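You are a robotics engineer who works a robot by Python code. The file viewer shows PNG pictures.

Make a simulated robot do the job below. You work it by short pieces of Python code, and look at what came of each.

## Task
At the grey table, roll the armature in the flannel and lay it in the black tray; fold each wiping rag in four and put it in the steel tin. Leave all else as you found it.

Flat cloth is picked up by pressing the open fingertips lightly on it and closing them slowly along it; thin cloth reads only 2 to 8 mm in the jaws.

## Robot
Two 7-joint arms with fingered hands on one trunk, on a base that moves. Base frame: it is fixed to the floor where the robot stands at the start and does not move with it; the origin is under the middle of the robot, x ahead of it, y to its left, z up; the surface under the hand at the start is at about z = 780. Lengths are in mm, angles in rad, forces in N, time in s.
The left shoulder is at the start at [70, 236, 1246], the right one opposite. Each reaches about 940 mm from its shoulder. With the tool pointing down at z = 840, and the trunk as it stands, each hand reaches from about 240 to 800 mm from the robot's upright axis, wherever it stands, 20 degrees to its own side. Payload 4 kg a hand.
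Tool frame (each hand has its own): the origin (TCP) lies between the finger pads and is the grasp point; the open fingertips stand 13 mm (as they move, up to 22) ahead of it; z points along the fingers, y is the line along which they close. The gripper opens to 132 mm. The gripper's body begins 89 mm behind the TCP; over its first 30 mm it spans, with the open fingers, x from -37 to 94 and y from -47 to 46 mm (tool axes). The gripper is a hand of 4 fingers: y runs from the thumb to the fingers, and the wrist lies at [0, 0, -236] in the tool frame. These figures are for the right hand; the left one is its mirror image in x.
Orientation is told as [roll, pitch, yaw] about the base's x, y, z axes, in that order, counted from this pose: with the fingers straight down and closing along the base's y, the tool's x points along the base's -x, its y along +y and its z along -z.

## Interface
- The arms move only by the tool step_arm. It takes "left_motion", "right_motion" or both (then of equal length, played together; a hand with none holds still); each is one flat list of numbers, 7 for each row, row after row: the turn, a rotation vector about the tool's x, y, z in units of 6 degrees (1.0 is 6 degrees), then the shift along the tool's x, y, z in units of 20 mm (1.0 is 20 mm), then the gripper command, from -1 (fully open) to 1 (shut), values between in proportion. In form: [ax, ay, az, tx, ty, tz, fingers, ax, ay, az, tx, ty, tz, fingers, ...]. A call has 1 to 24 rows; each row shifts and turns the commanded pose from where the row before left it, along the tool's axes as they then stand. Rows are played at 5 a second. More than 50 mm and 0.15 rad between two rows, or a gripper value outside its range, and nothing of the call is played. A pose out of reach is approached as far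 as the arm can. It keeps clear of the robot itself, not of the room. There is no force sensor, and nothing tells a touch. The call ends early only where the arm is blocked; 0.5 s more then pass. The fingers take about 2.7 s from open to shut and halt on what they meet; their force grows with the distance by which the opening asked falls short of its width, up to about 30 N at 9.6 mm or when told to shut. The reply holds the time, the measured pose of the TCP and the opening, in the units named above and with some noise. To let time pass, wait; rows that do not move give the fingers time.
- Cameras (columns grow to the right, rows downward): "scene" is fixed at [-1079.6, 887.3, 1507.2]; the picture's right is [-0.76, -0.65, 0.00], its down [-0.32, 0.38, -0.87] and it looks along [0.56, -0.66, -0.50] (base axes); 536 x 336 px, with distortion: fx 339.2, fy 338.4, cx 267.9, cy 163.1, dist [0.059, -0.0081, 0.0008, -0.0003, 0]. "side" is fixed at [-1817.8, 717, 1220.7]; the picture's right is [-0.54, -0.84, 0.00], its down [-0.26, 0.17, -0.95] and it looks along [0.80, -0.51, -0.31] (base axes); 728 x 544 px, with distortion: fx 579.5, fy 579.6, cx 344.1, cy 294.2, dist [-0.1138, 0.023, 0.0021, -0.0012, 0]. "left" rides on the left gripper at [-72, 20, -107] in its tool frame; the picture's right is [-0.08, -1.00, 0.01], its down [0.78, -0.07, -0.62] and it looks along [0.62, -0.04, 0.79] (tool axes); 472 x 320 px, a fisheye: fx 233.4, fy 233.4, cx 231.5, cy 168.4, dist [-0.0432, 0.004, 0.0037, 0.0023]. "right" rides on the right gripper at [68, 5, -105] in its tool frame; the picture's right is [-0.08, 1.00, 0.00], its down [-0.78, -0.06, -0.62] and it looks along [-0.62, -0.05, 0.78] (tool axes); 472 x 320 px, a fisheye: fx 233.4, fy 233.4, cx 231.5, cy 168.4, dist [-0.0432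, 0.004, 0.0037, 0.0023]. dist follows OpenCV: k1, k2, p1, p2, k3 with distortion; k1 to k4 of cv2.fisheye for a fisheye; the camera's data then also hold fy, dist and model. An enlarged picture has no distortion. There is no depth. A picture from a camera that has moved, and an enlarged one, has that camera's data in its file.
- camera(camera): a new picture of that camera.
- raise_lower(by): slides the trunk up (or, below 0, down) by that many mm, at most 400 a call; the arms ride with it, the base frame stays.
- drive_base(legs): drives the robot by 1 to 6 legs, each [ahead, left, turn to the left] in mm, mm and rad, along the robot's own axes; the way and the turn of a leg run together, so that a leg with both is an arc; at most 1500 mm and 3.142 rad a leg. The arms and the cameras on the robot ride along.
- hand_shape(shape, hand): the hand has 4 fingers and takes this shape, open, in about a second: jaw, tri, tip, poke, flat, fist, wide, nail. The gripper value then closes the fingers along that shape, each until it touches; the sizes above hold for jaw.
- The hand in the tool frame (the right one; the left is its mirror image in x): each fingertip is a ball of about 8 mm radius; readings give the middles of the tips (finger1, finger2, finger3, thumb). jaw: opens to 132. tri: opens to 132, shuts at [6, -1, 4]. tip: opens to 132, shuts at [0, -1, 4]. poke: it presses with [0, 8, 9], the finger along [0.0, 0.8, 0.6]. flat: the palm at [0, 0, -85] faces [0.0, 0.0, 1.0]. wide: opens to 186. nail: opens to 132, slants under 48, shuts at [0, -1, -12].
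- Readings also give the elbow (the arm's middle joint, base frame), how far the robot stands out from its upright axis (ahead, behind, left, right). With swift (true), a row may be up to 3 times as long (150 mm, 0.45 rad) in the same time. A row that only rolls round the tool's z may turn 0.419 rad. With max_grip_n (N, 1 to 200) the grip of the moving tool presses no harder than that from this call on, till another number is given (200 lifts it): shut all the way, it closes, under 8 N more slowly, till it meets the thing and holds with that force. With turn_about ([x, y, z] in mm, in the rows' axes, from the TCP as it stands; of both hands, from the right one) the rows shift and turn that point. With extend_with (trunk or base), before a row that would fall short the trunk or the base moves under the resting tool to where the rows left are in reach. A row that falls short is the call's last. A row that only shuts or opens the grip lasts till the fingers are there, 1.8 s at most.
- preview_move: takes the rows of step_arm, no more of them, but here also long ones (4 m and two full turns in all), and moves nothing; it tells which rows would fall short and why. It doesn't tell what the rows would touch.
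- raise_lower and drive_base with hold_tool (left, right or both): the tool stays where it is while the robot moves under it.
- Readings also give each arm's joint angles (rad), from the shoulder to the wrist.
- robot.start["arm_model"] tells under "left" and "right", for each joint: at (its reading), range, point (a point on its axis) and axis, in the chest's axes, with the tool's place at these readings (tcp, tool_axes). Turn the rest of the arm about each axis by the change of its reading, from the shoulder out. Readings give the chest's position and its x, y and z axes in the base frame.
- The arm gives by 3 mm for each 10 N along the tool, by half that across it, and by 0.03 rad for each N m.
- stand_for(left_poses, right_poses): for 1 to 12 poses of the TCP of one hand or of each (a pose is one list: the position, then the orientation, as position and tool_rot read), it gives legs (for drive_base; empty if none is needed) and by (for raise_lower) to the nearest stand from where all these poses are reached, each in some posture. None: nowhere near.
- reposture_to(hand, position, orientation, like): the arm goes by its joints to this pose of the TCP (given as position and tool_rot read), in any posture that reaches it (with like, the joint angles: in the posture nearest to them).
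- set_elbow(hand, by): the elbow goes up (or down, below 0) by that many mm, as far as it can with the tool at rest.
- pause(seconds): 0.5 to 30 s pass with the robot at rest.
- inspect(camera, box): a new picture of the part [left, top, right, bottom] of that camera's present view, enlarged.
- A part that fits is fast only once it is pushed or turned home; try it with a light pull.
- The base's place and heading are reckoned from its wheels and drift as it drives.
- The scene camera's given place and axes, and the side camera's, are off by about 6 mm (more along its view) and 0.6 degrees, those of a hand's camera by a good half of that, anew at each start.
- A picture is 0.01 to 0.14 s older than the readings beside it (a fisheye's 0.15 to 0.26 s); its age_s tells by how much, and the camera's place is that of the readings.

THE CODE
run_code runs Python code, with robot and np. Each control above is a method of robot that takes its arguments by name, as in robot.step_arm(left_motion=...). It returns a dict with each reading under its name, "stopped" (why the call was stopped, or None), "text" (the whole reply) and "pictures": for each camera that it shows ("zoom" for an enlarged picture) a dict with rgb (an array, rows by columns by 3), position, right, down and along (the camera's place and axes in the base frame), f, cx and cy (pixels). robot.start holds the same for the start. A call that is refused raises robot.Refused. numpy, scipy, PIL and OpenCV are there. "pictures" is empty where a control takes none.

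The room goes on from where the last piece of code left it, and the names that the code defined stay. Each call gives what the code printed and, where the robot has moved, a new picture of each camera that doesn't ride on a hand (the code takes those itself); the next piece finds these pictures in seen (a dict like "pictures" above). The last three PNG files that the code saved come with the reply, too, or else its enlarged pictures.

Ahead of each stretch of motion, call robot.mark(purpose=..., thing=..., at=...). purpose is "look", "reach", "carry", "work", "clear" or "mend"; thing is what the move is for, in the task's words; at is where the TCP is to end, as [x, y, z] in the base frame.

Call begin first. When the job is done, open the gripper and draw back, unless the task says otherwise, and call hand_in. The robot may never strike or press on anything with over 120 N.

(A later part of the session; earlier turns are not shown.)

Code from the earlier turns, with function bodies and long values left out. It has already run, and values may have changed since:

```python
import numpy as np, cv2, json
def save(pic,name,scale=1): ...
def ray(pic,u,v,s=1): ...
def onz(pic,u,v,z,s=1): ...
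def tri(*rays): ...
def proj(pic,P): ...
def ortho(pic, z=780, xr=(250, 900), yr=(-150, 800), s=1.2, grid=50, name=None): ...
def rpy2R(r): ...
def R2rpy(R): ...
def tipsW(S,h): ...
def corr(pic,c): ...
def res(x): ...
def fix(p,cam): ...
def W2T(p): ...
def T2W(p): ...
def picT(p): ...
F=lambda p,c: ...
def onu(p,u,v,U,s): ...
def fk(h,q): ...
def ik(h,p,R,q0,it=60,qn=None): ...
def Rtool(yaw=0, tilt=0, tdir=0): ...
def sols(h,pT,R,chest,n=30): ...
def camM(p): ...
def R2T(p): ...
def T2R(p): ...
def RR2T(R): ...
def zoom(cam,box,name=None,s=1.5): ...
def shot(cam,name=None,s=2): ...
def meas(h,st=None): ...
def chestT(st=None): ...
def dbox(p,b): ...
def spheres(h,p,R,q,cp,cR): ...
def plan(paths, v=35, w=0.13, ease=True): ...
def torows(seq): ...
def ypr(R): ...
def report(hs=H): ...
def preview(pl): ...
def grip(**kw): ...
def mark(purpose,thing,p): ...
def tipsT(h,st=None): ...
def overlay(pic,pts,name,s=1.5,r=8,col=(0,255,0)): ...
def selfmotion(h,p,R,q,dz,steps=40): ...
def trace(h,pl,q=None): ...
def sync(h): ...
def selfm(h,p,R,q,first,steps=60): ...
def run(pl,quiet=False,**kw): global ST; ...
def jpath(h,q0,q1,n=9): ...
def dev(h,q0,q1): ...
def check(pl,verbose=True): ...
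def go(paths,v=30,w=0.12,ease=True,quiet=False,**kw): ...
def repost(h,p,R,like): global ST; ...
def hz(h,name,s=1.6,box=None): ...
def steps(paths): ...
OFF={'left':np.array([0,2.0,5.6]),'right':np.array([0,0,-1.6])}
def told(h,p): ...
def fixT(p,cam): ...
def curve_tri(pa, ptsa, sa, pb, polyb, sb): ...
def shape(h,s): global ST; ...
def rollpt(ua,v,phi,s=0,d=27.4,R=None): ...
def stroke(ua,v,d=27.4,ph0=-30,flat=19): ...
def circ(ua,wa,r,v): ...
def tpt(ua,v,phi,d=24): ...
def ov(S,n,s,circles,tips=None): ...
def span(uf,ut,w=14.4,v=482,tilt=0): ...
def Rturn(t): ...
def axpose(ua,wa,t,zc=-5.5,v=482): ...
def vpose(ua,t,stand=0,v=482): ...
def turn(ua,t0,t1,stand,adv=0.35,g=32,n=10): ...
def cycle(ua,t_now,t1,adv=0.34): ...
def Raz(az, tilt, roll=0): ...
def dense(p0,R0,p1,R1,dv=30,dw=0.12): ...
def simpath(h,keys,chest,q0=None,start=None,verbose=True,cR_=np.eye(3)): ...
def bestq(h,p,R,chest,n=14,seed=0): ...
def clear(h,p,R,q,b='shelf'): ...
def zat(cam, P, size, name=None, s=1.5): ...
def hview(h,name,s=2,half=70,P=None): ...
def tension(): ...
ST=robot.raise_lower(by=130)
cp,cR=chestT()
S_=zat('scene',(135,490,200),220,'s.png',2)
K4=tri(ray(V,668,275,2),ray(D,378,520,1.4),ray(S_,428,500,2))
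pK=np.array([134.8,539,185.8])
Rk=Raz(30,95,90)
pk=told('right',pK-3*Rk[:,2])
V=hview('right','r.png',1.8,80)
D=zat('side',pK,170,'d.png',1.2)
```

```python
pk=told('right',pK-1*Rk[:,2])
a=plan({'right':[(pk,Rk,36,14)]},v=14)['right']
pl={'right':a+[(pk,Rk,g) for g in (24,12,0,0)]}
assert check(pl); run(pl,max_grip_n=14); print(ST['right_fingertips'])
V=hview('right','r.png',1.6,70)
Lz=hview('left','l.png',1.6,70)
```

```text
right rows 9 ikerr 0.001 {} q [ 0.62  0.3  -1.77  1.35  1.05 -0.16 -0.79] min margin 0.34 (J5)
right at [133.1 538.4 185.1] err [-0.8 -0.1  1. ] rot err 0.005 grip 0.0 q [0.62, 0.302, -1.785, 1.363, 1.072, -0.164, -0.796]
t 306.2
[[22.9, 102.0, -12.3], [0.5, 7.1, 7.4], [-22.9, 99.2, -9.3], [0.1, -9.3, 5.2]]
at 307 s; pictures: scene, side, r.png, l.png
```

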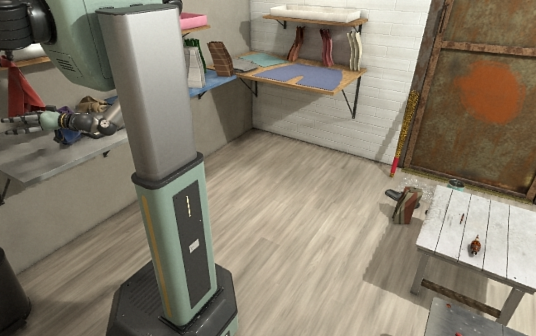

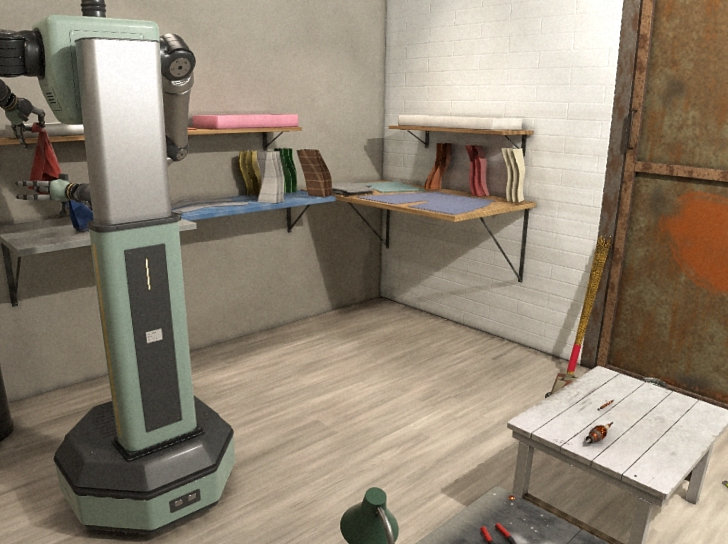

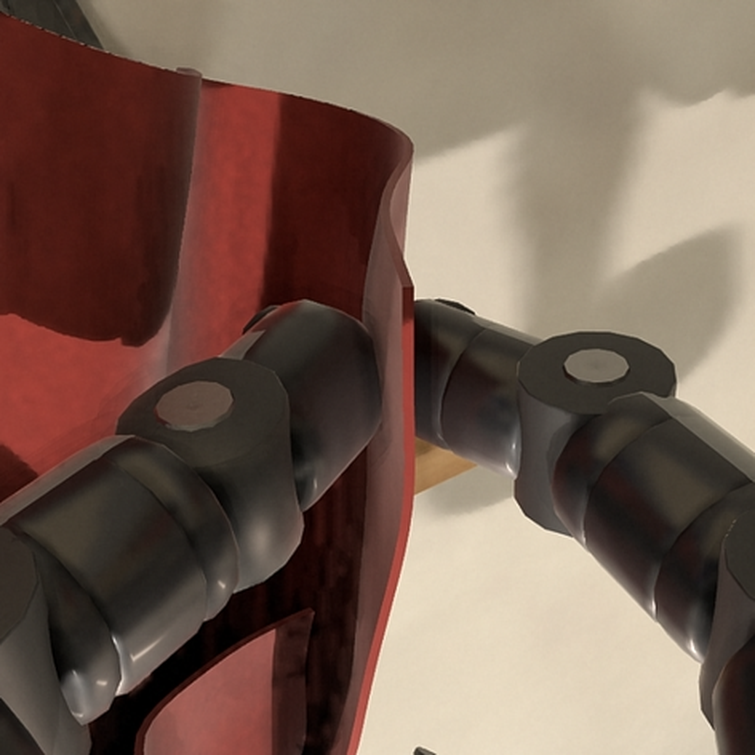

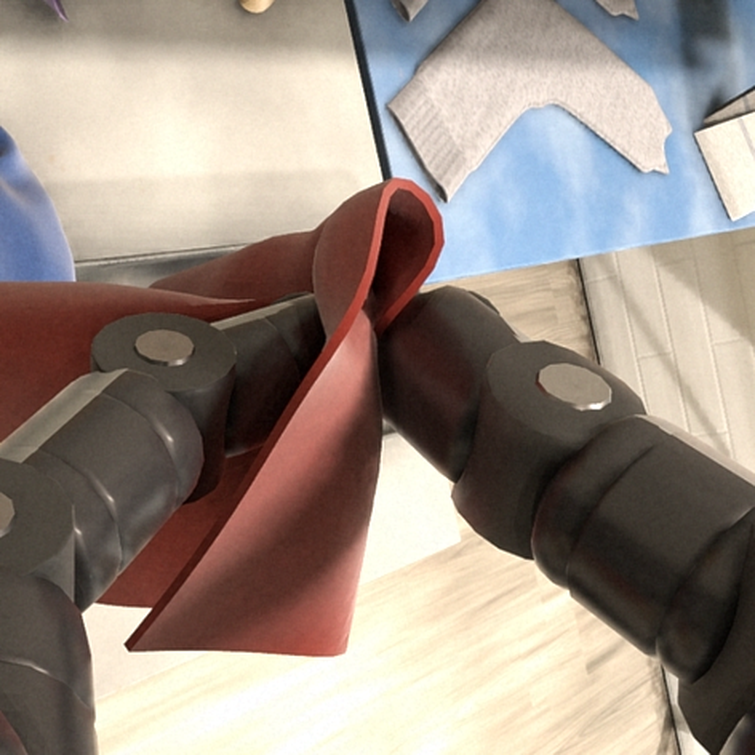

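```python
grip(right=0,force=16); print(ST['right_fingertips'])
V=hview('right','r.png',1.6,70)
```

```text
right at [133.1 538.4 185.1] err [-0.8 -0.1  1. ] rot err 0.004 grip 0.0 q [0.62, 0.302, -1.785, 1.363, 1.072, -0.164, -0.796]
t 307.4
[[22.9, 81.1, 2.3], [-0.1, 5.4, 6.2], [-22.9, 85.3, 1.0], [1.1, -8.9, 4.9]]
at 307 s; pictures: scene, side, r.png
```

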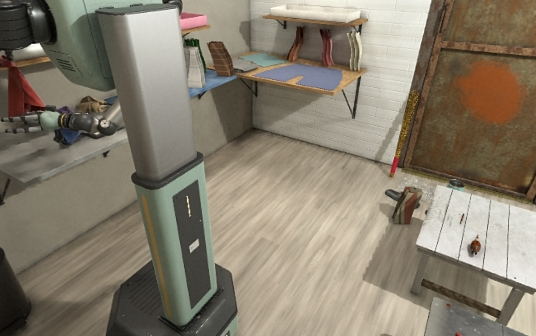

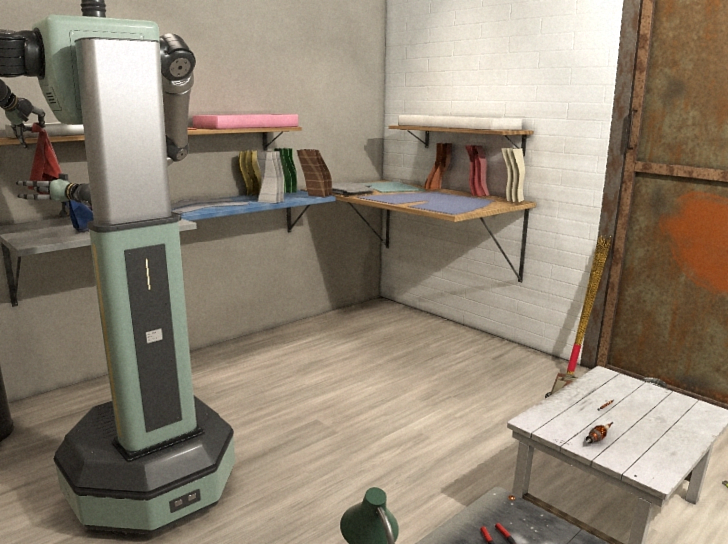

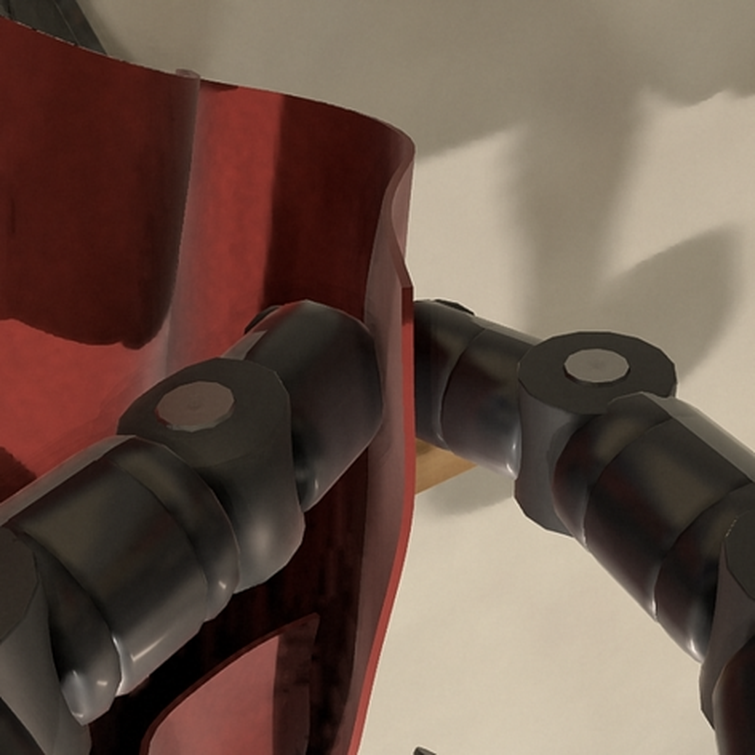

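```python
mark('work','red wiping rag',(105,455,385))
PL={'right':[((100,500,240),Raz(40,78,75),None),((95,465,325),Raz(48,55,58),None),((105,455,385),Rtool(90,38,50),None)],
    'left':[((140,585,370),Raz(-55,60,35),None),((130,625,295),Raz(-60,62,20),None),((120,590,235),Raz(-62,66,5),None)]}
pl=plan(PL,v=30); assert check(pl); run(pl); print(ST['right_fingertips'])
D=zat('side',(120,520,240),480,'d0.png',1.2)
```

```text
left rows 12 ikerr 0.001 {} q [ 1.39  1.06 -2.12  1.82  0.16  0.23 -2.05] min margin 0.38 (J4)
right rows 12 ikerr 0.001 {} q [ 1.79  0.66 -1.71  2.06 -0.91 -0.18 -0.19] min margin 0.33 (J4)
right at [104.1 454.3 385.7] err [-0.9 -0.7  0.7] rot err 0.005 grip 0.0 q [1.805, 0.67, -1.716, 2.084, -0.915, -0.188, -0.168]
left at [118.1 588.5 236.5] err [-1.9 -1.5  1.5] rot err 0.003 grip 1.2 q [1.396, 1.066, -2.121, 1.847, 0.161, 0.215, -2.056]
t 310.3
[[23.1, 79.0, 3.5], [0.1, 6.3, 6.8], [-23.7, 77.8, 3.8], [0.4, -7.5, 4.0]]
at 312 s; pictures: scene, side, d0.png
```

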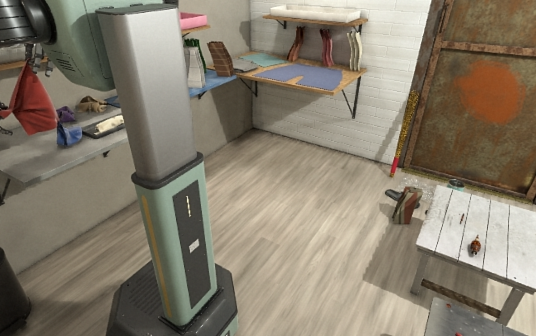

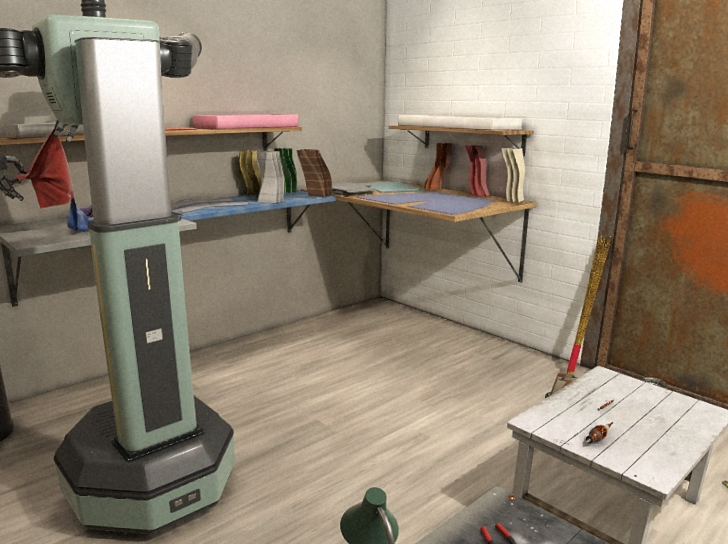

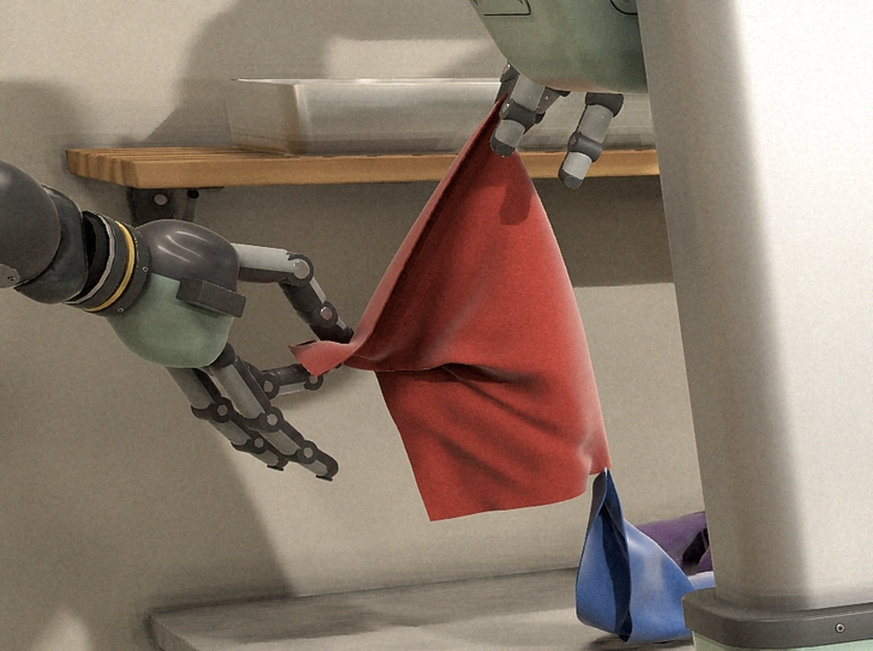

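```python
mark('reach','red wiping rag',(110,540,165))
run(steps({'left':[(None,None,g) for g in (15,35,55,60)]}),quiet=True)
go({'left':[((105,620,235),Raz(-64,70,-20),60),((90,630,200),Raz(-65,80,-75),50)]},v=20,w=0.14)
D=zat('side',(110,500,230),420,'d.png',1.3)
S_=zat('scene',(110,500,230),380,'s.png',2)
V=hview('left','l.png',2,110)
```

```text
left rows 12 ikerr 0.001 {} q [ 0.98  1.08 -1.9   1.61  0.42  0.58 -0.75] min margin 0.45 (J3)
left at [ 87.9 629.  200.9] err [-2.1 -1.   0.9] rot err 0.004 grip 51.0 q [0.99, 1.096, -1.901, 1.639, 0.415, 0.571, -0.763]
t 319.0
at 323 s; pictures: scene, side, d.png, s.png, l.png
```

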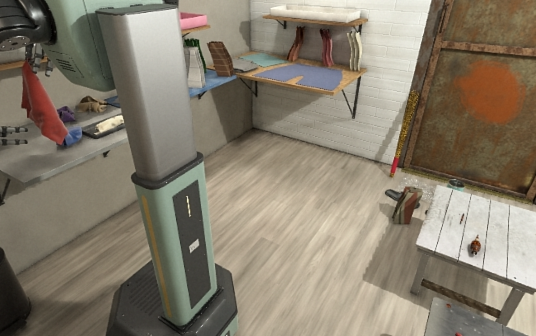

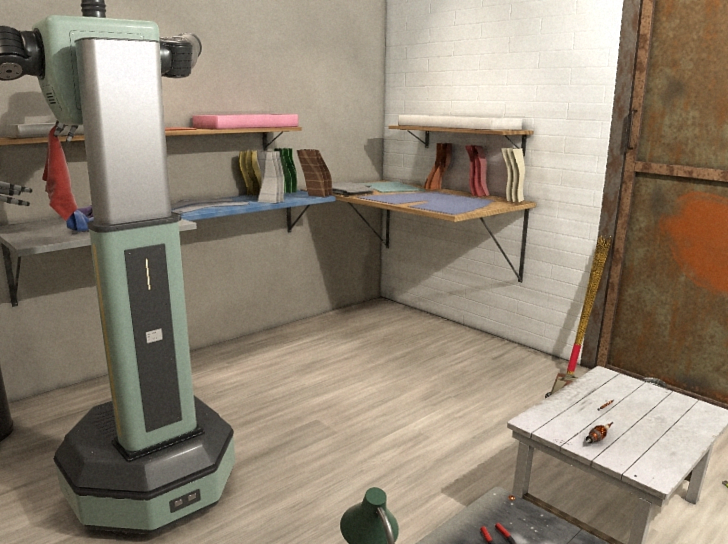

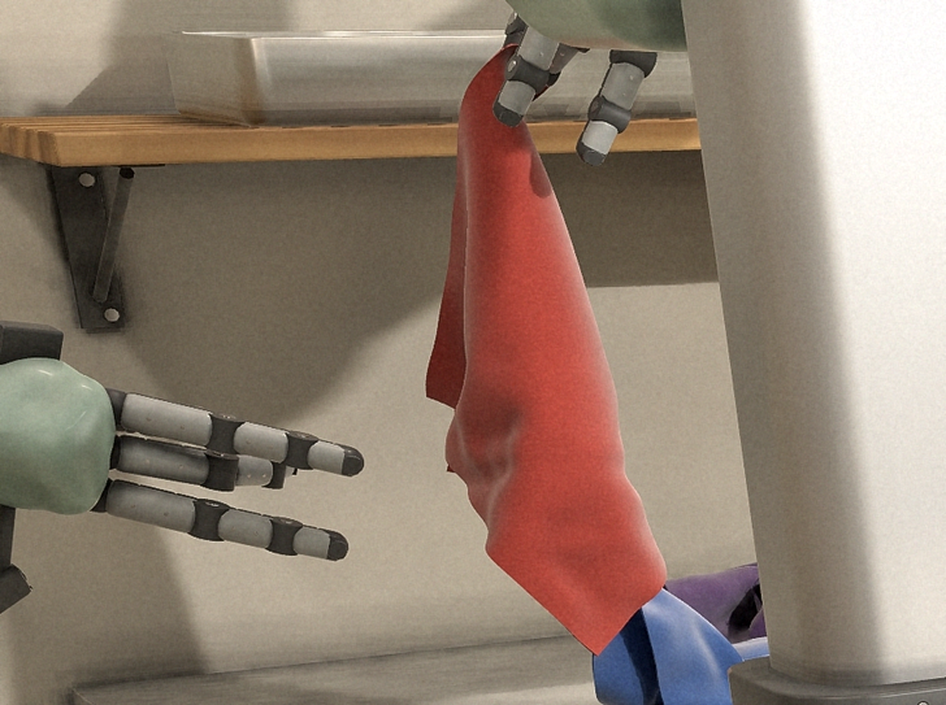

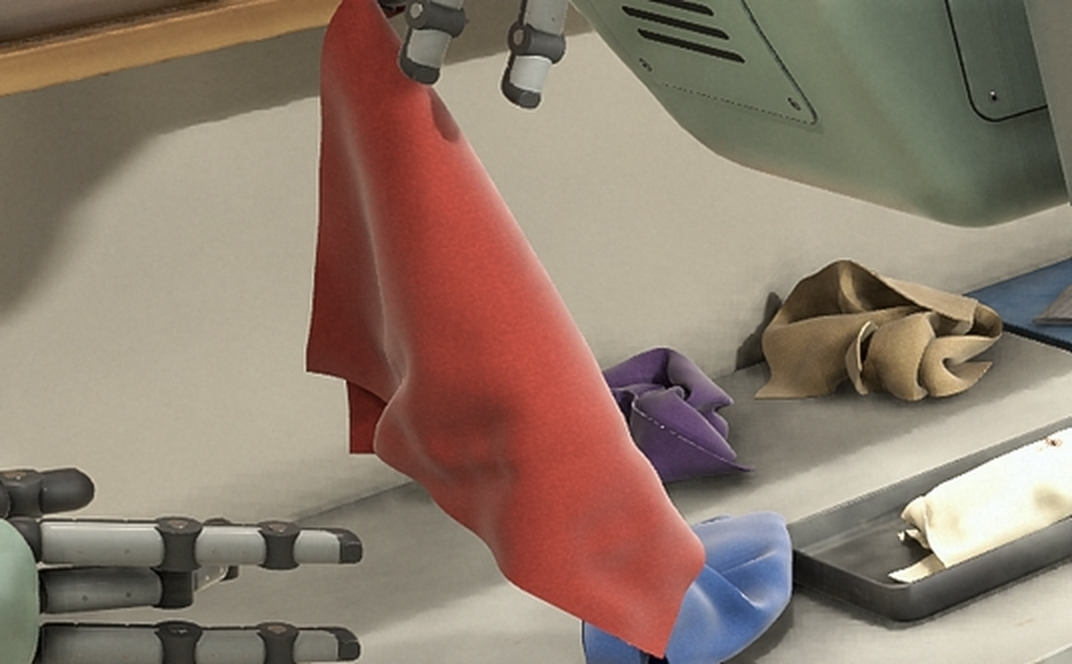

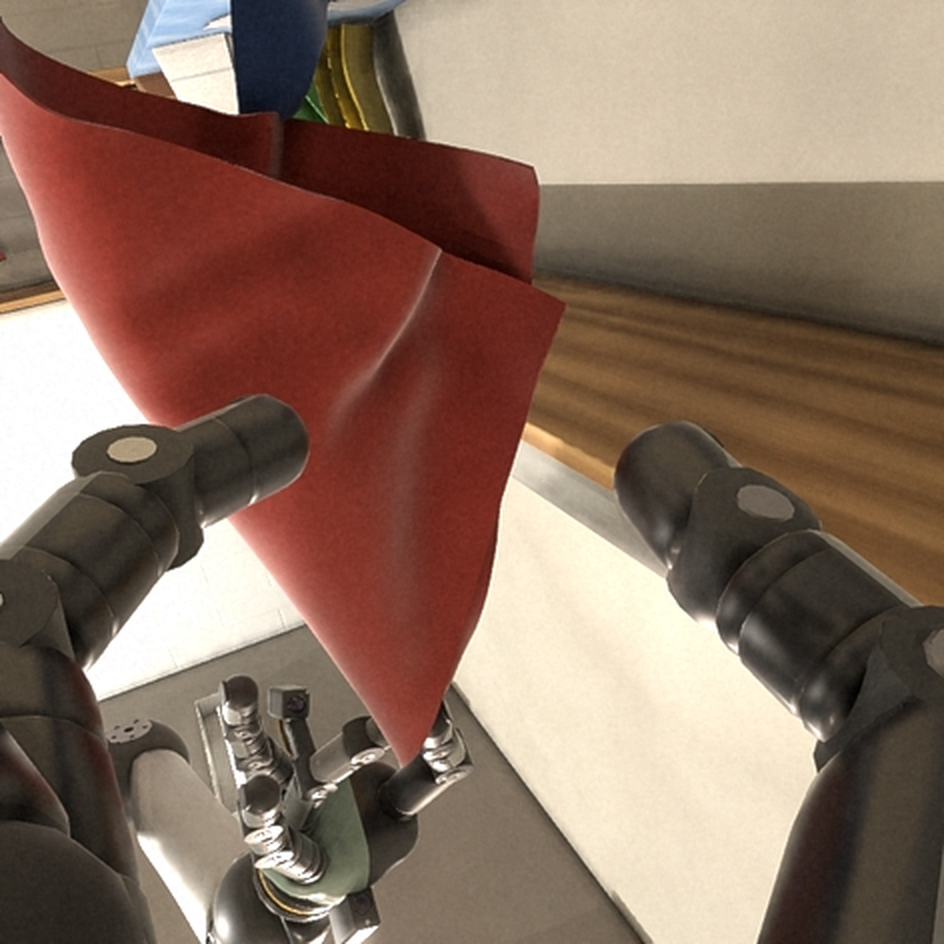

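```python
print('K3',tri(ray(V,566,306,2),ray(D,427,396,1.3),ray(S_,307,372,2)))
print('K1',tri(ray(V,535,170,2),ray(D,448,470,1.3),ray(S_,351,452,2)))
print('K2',tri(ray(D,599,655,1.3),ray(S_,665,657,2)))
print('side'); _=curve_tri(V,[(548,355),(525,430),(497,540)],2,D,[(427,396),(432,355),(445,280),(455,190),(463,100)],1.3)
print('bottom'); _=curve_tri(V,[(530,288),(490,270),(440,250),(350,203),(270,178)],2,S_,[(307,372),(350,380),(385,402),(375,430),(378,455),(420,485),(490,545),(505,580)],2)
```

```text
K3 (array([169.59, 517.63, 202.96]), [2.1, 1.9, 2.2])
K1 (array([165.09, 514.5 , 162.49]), [0.6, 1.6, 1.7])
K2 (array([  3.99, 484.81,  77.65]), [4.7, 4.7])
side
(548, 355) [161.2 516.2 214. ] [0.2, 0.2]
(525, 430) [152.3 511.6 237.2] [0.2, 0.2]
(497, 540) [140.1 502.7 276.6] [0.2, 0.2]
bottom
(530, 288) [163.4 505.9 195.9] [0.2, 0.2]
(490, 270) [152.9 501.7 188.4] [0.0, 0.0]
(440, 250) [132.7 516.2 177.2] [0.0, 0.0]
(350, 203) [110.8 516.6 160.9] [0.2, 0.2]
(270, 178) [ 92.7 514.7 151.3] [0.1, 0.1]
at 323 s; pictures: none, as the robot has not moved
```

```python
mark('work','red wiping rag',(105,455,385))
go({'right':[((110,455,378),Rtool(172,32,65),None)]},w=0.12)
D=zat('side',(110,500,230),420,'d.png',1.3)
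S_=zat('scene',(110,500,230),380,'s.png',2)
V=hview('left','l.png',2,110)
```

```text
right rows 13 ikerr 0.001 {} q [ 1.92  0.59 -1.88  1.91 -0.82  0.12 -1.61] min margin 0.45 (J4)
right at [110.2 454.4 378.8] err [ 0.2 -0.6  0.8] rot err 0.003 grip 0.0 q [1.916, 0.606, -1.862, 1.923, -0.836, 0.112, -1.609]
t 325.6
at 330 s; pictures: scene, side, d.png, s.png, l.png
```

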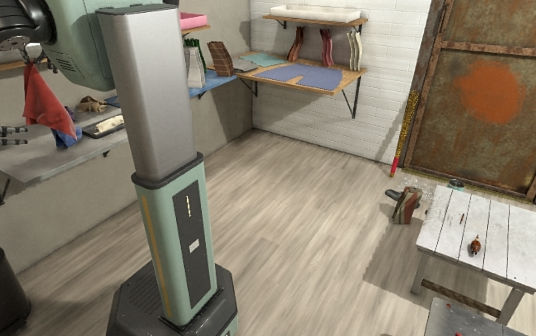

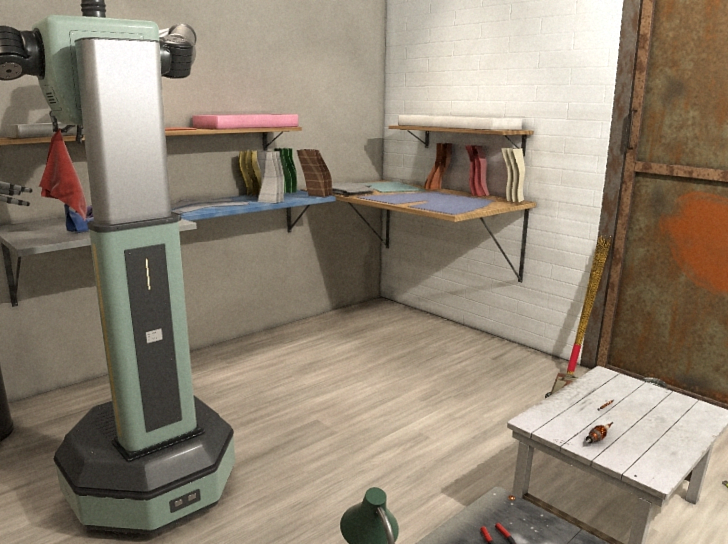

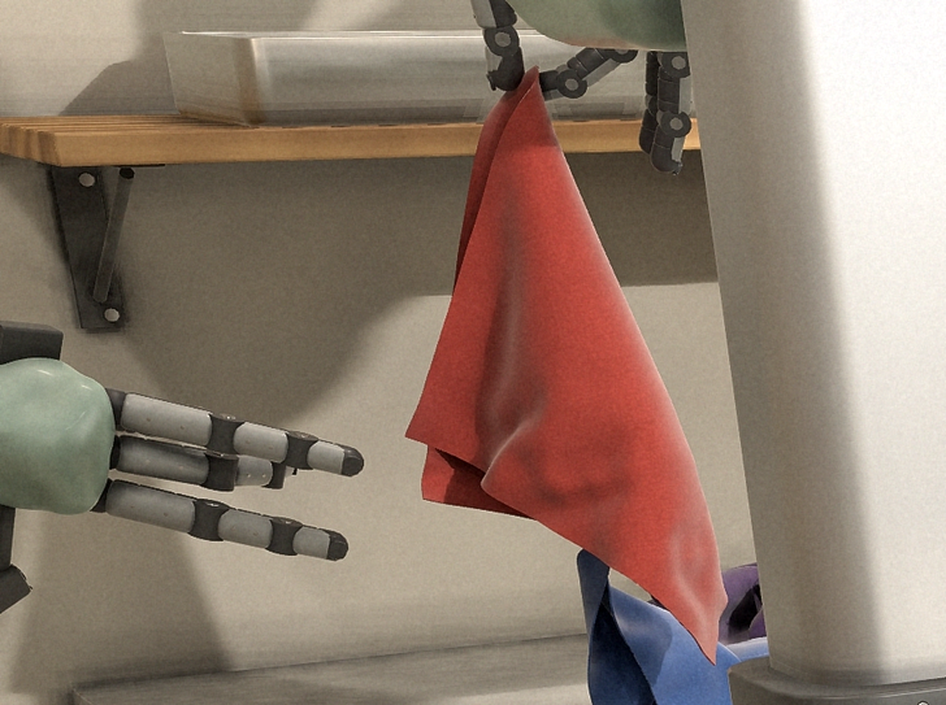

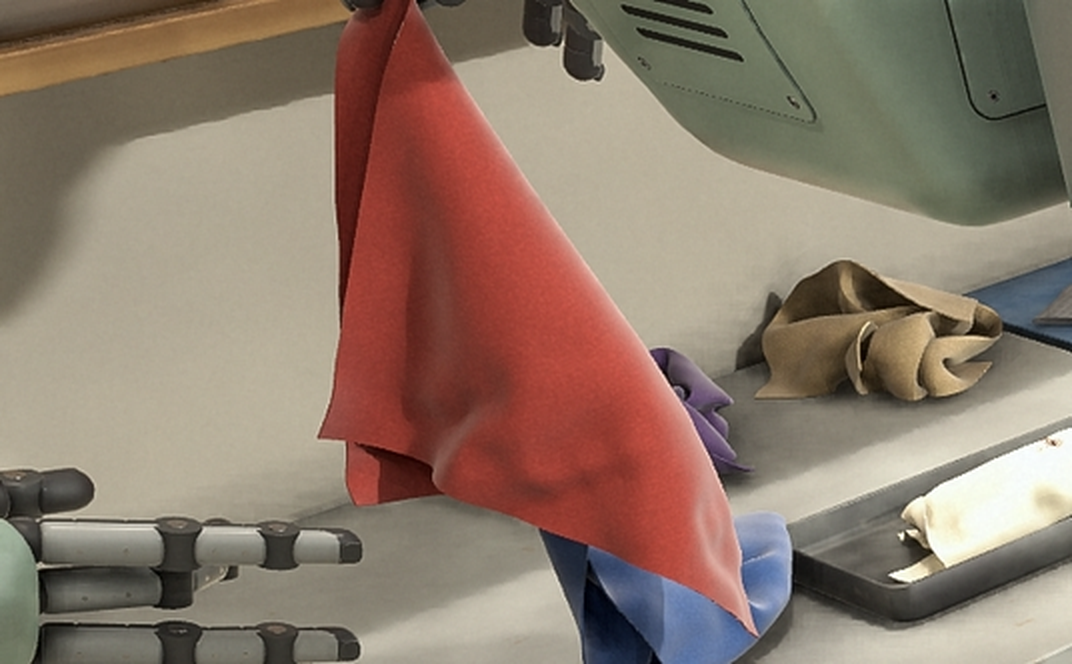

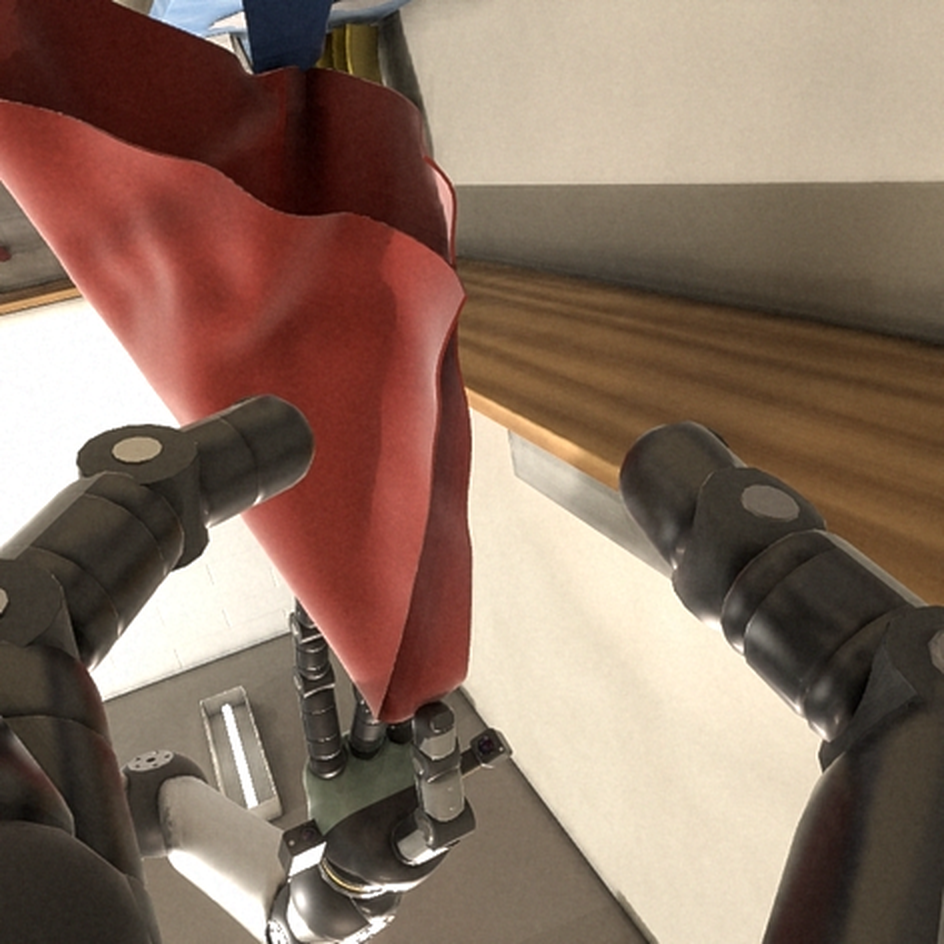

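```python
V=zoom('left',[215,70,285,190],'l.png',2)
D=zat('side',(125,530,185),130,'d.png',1.3)
S_=zat('scene',(125,530,185),130,'s.png',1.7)
```

```text
at 338 s; pictures: l.png, d.png, s.png
```

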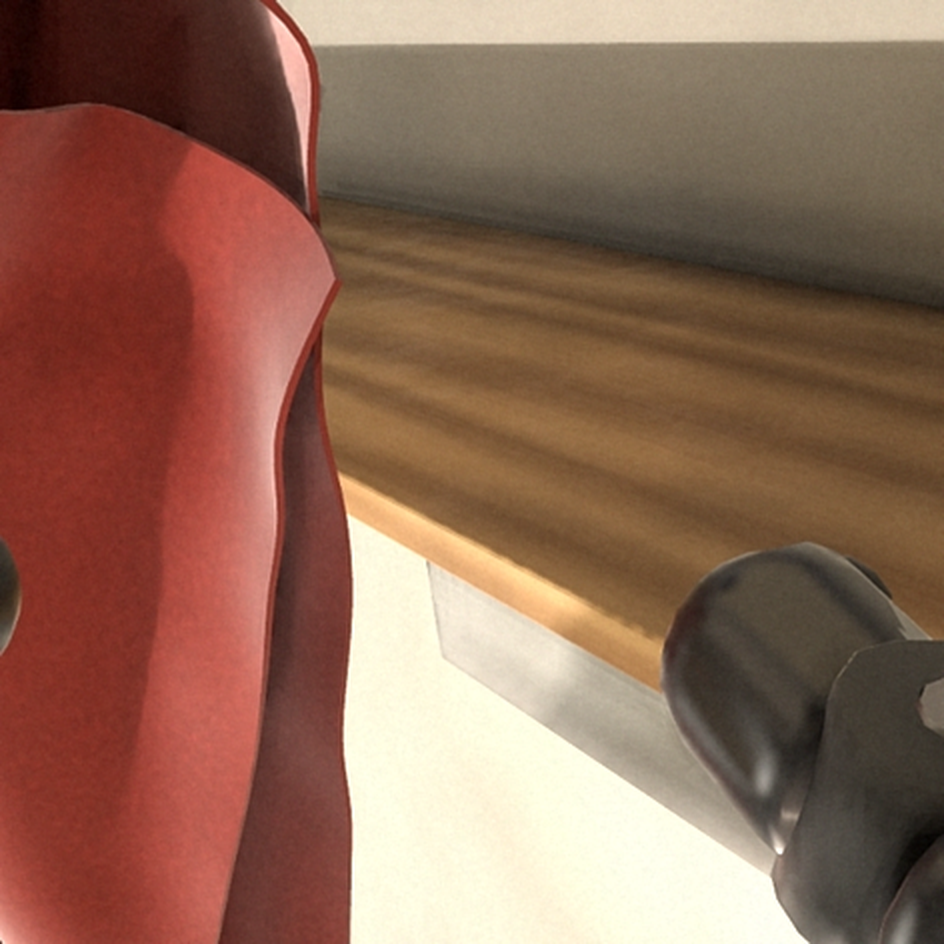

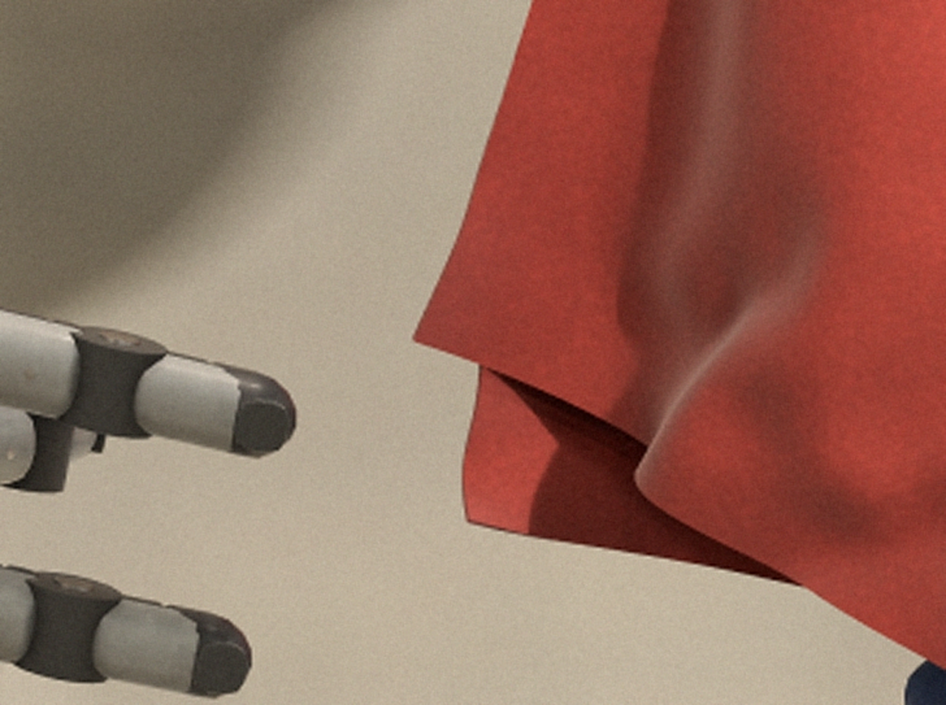

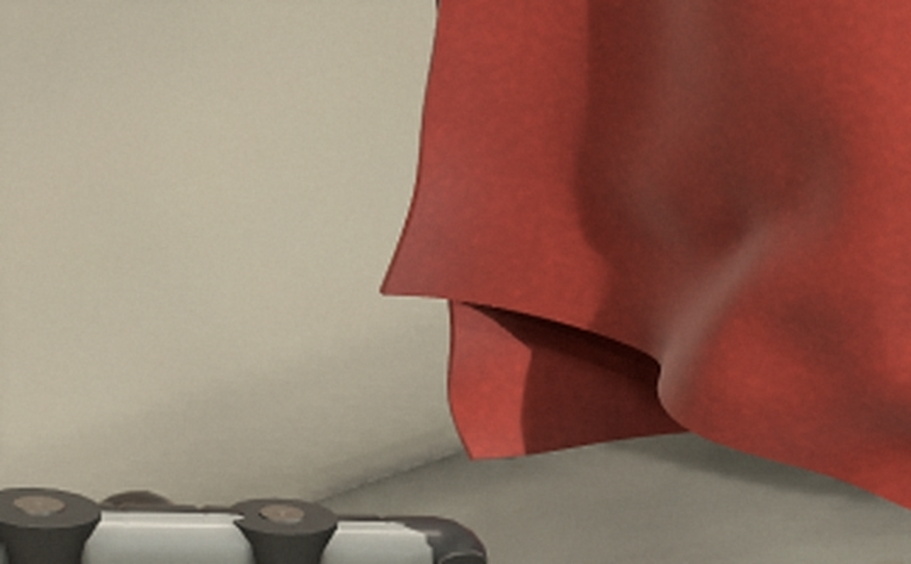

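```python
print('K3',tri(ray(V,338,283,2),ray(D,414,339,1.3),ray(S_,381,293,1.7)))
print('side'); _=curve_tri(V,[(305,360),(280,450),(272,600)],2,D,[(414,339),(455,250),(490,130),(530,0)],1.3)
print('bottom'); _=curve_tri(V,[(320,238),(280,190),(200,142),(100,105)],2,D,[(414,339),(520,378),(600,415),(650,445),(636,480),(660,505)],1.3)
print('far wing'); _=curve_tri(V,[(268,0),(315,70),(315,150),(316,220),(320,380)],2,D,[(467,520),(464,470),(472,410),(480,365),(490,250),(500,150)],1.3)
print('far wing S'); _=curve_tri(V,[(268,0),(315,70),(315,150),(316,220)],2,S_,[(472,458),(450,400),(452,350),(450,300),(448,200)],1.7)
```

```text
K3 (array([127.4 , 540.58, 187.18]), [1.4, 0.9, 0.9])
side
(305, 360) [121.8 538.3 194.1] [0.0, 0.0]
(280, 450) [118.4 532.5 205.6] [0.1, 0.1]
(272, 600) [116.2 523.3 228.3] [0.1, 0.1]
bottom
(320, 238) [129.8 529.4 182.4] [0.1, 0.1]
(280, 190) [129.3 519.9 177.2] [0.1, 0.1]
(200, 142) [123.4 509.5 170.5] [0.0, 0.0]
(100, 105) [112.5 505.6 163.9] [0.0, 0.0]
far wing
(268, 0) [125.8 536.4 154.6] [0.1, 0.1]
(315, 70) [130.9 534.1 163. ] [0.0, 0.0]
(315, 150) [130.1 531.9 171.8] [0.1, 0.1]
(316, 220) [129.7 529.4 180.1] [0.1, 0.1]
(320, 380) [128.2 524.9 200.4] [0.1, 0.1]
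far wing S
(268, 0) [125.4 537.6 154.7] [0.1, 0.1]
(315, 70) [130.3 535.6 162.9] [0.0, 0.0]
(315, 150) [129.8 532.6 171.7] [0.1, 0.1]
(316, 220) [129.4 530.2 180. ] [0.0, 0.0]
at 338 s; pictures: none, as the robot has not moved
```

```python
mark('work','red wiping rag',(45,450,385))
go({'right':[((45,450,385),Rtool(178,32,65),None)],'left':[((35,620,200),Raz(-68,80,-80),46)]},v=14)
V=hview('left','l.png',2,110)
D=zat('side',(70,500,230),420,'d.png',1.3)
S_=zat('scene',(70,500,200),380,'s.png',2)
```

```text
left rows 6 ikerr 0.001 {} q [ 0.97  1.15 -1.94  1.74  0.4   0.58 -0.76] min margin 0.63 (J3)
right rows 6 ikerr 0.001 {} q [ 1.96  0.67 -1.85  2.14 -0.85  0.04 -1.58] min margin 0.37 (J4)
right at [ 44.6 449.1 385.3] err [-0.4 -0.9  0.3] rot err 0.006 grip 0.0 q [1.967, 0.679, -1.854, 2.164, -0.853, 0.03, -1.569]
left at [ 32.9 619.1 200.9] err [-2.1 -0.9  0.9] rot err 0.007 grip 47.7 q [0.953, 1.166, -1.923, 1.765, 0.398, 0.571, -0.778]
t 341.2
at 346 s; pictures: scene, side, l.png, d.png, s.png
```

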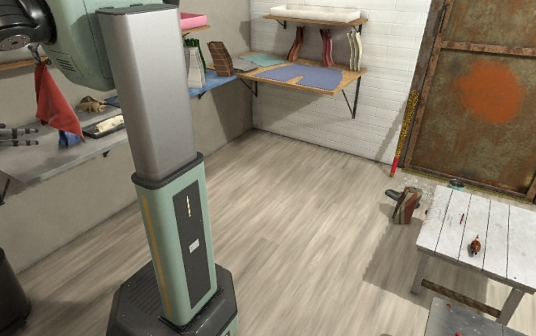

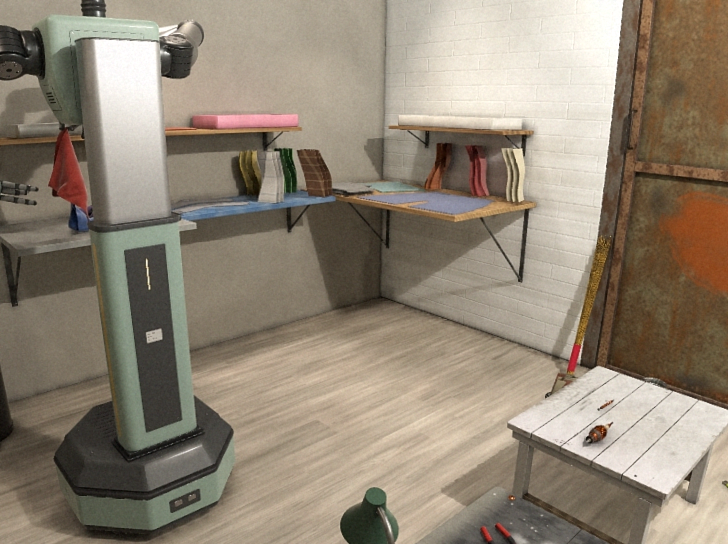

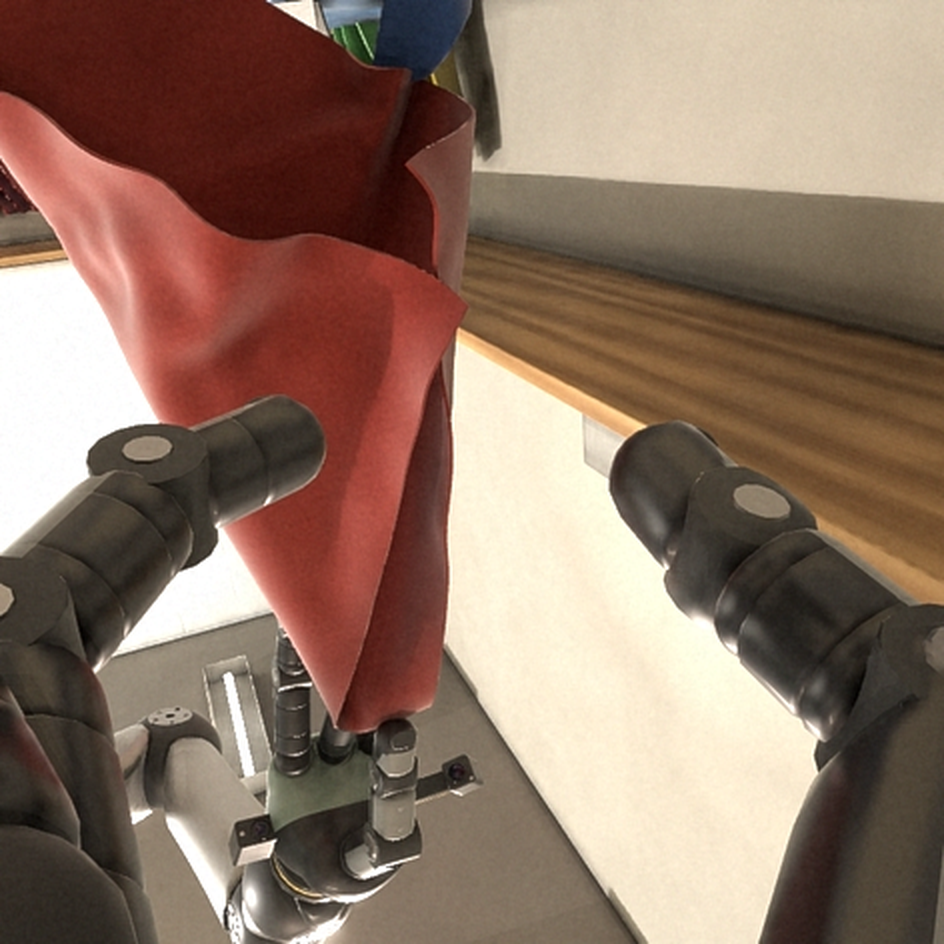

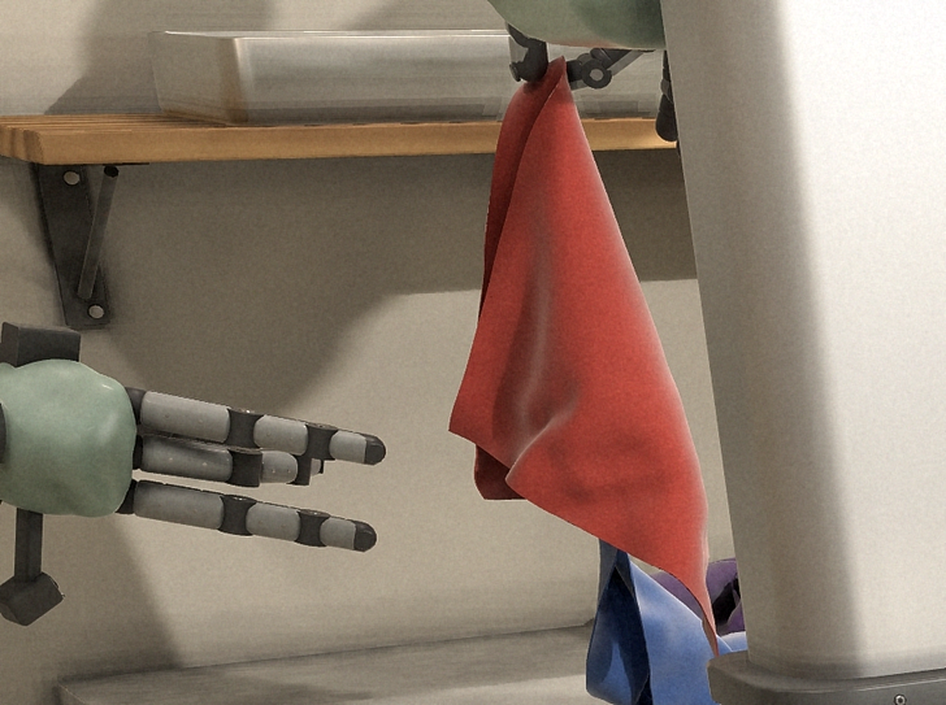

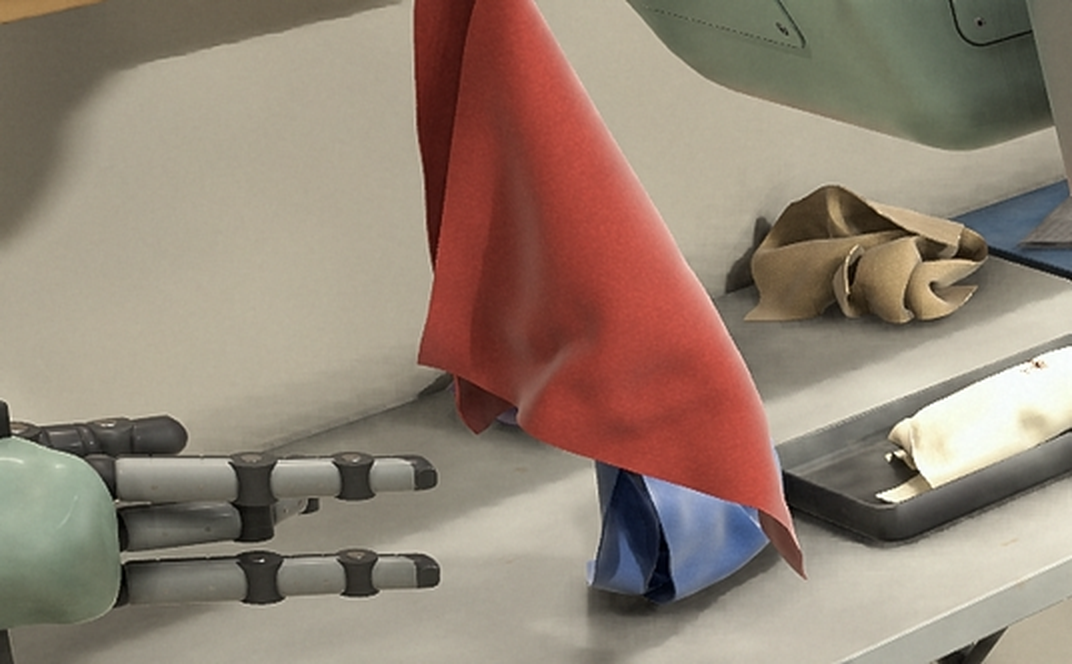

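```python
V=zoom('left',[205,70,275,190],'l.png',2)
D=zat('side',(65,520,190),130,'d.png',1.3)
S_=zat('scene',(65,520,190),130,'s.png',1.7)
```

```text
at 354 s; pictures: l.png, d.png, s.png
```

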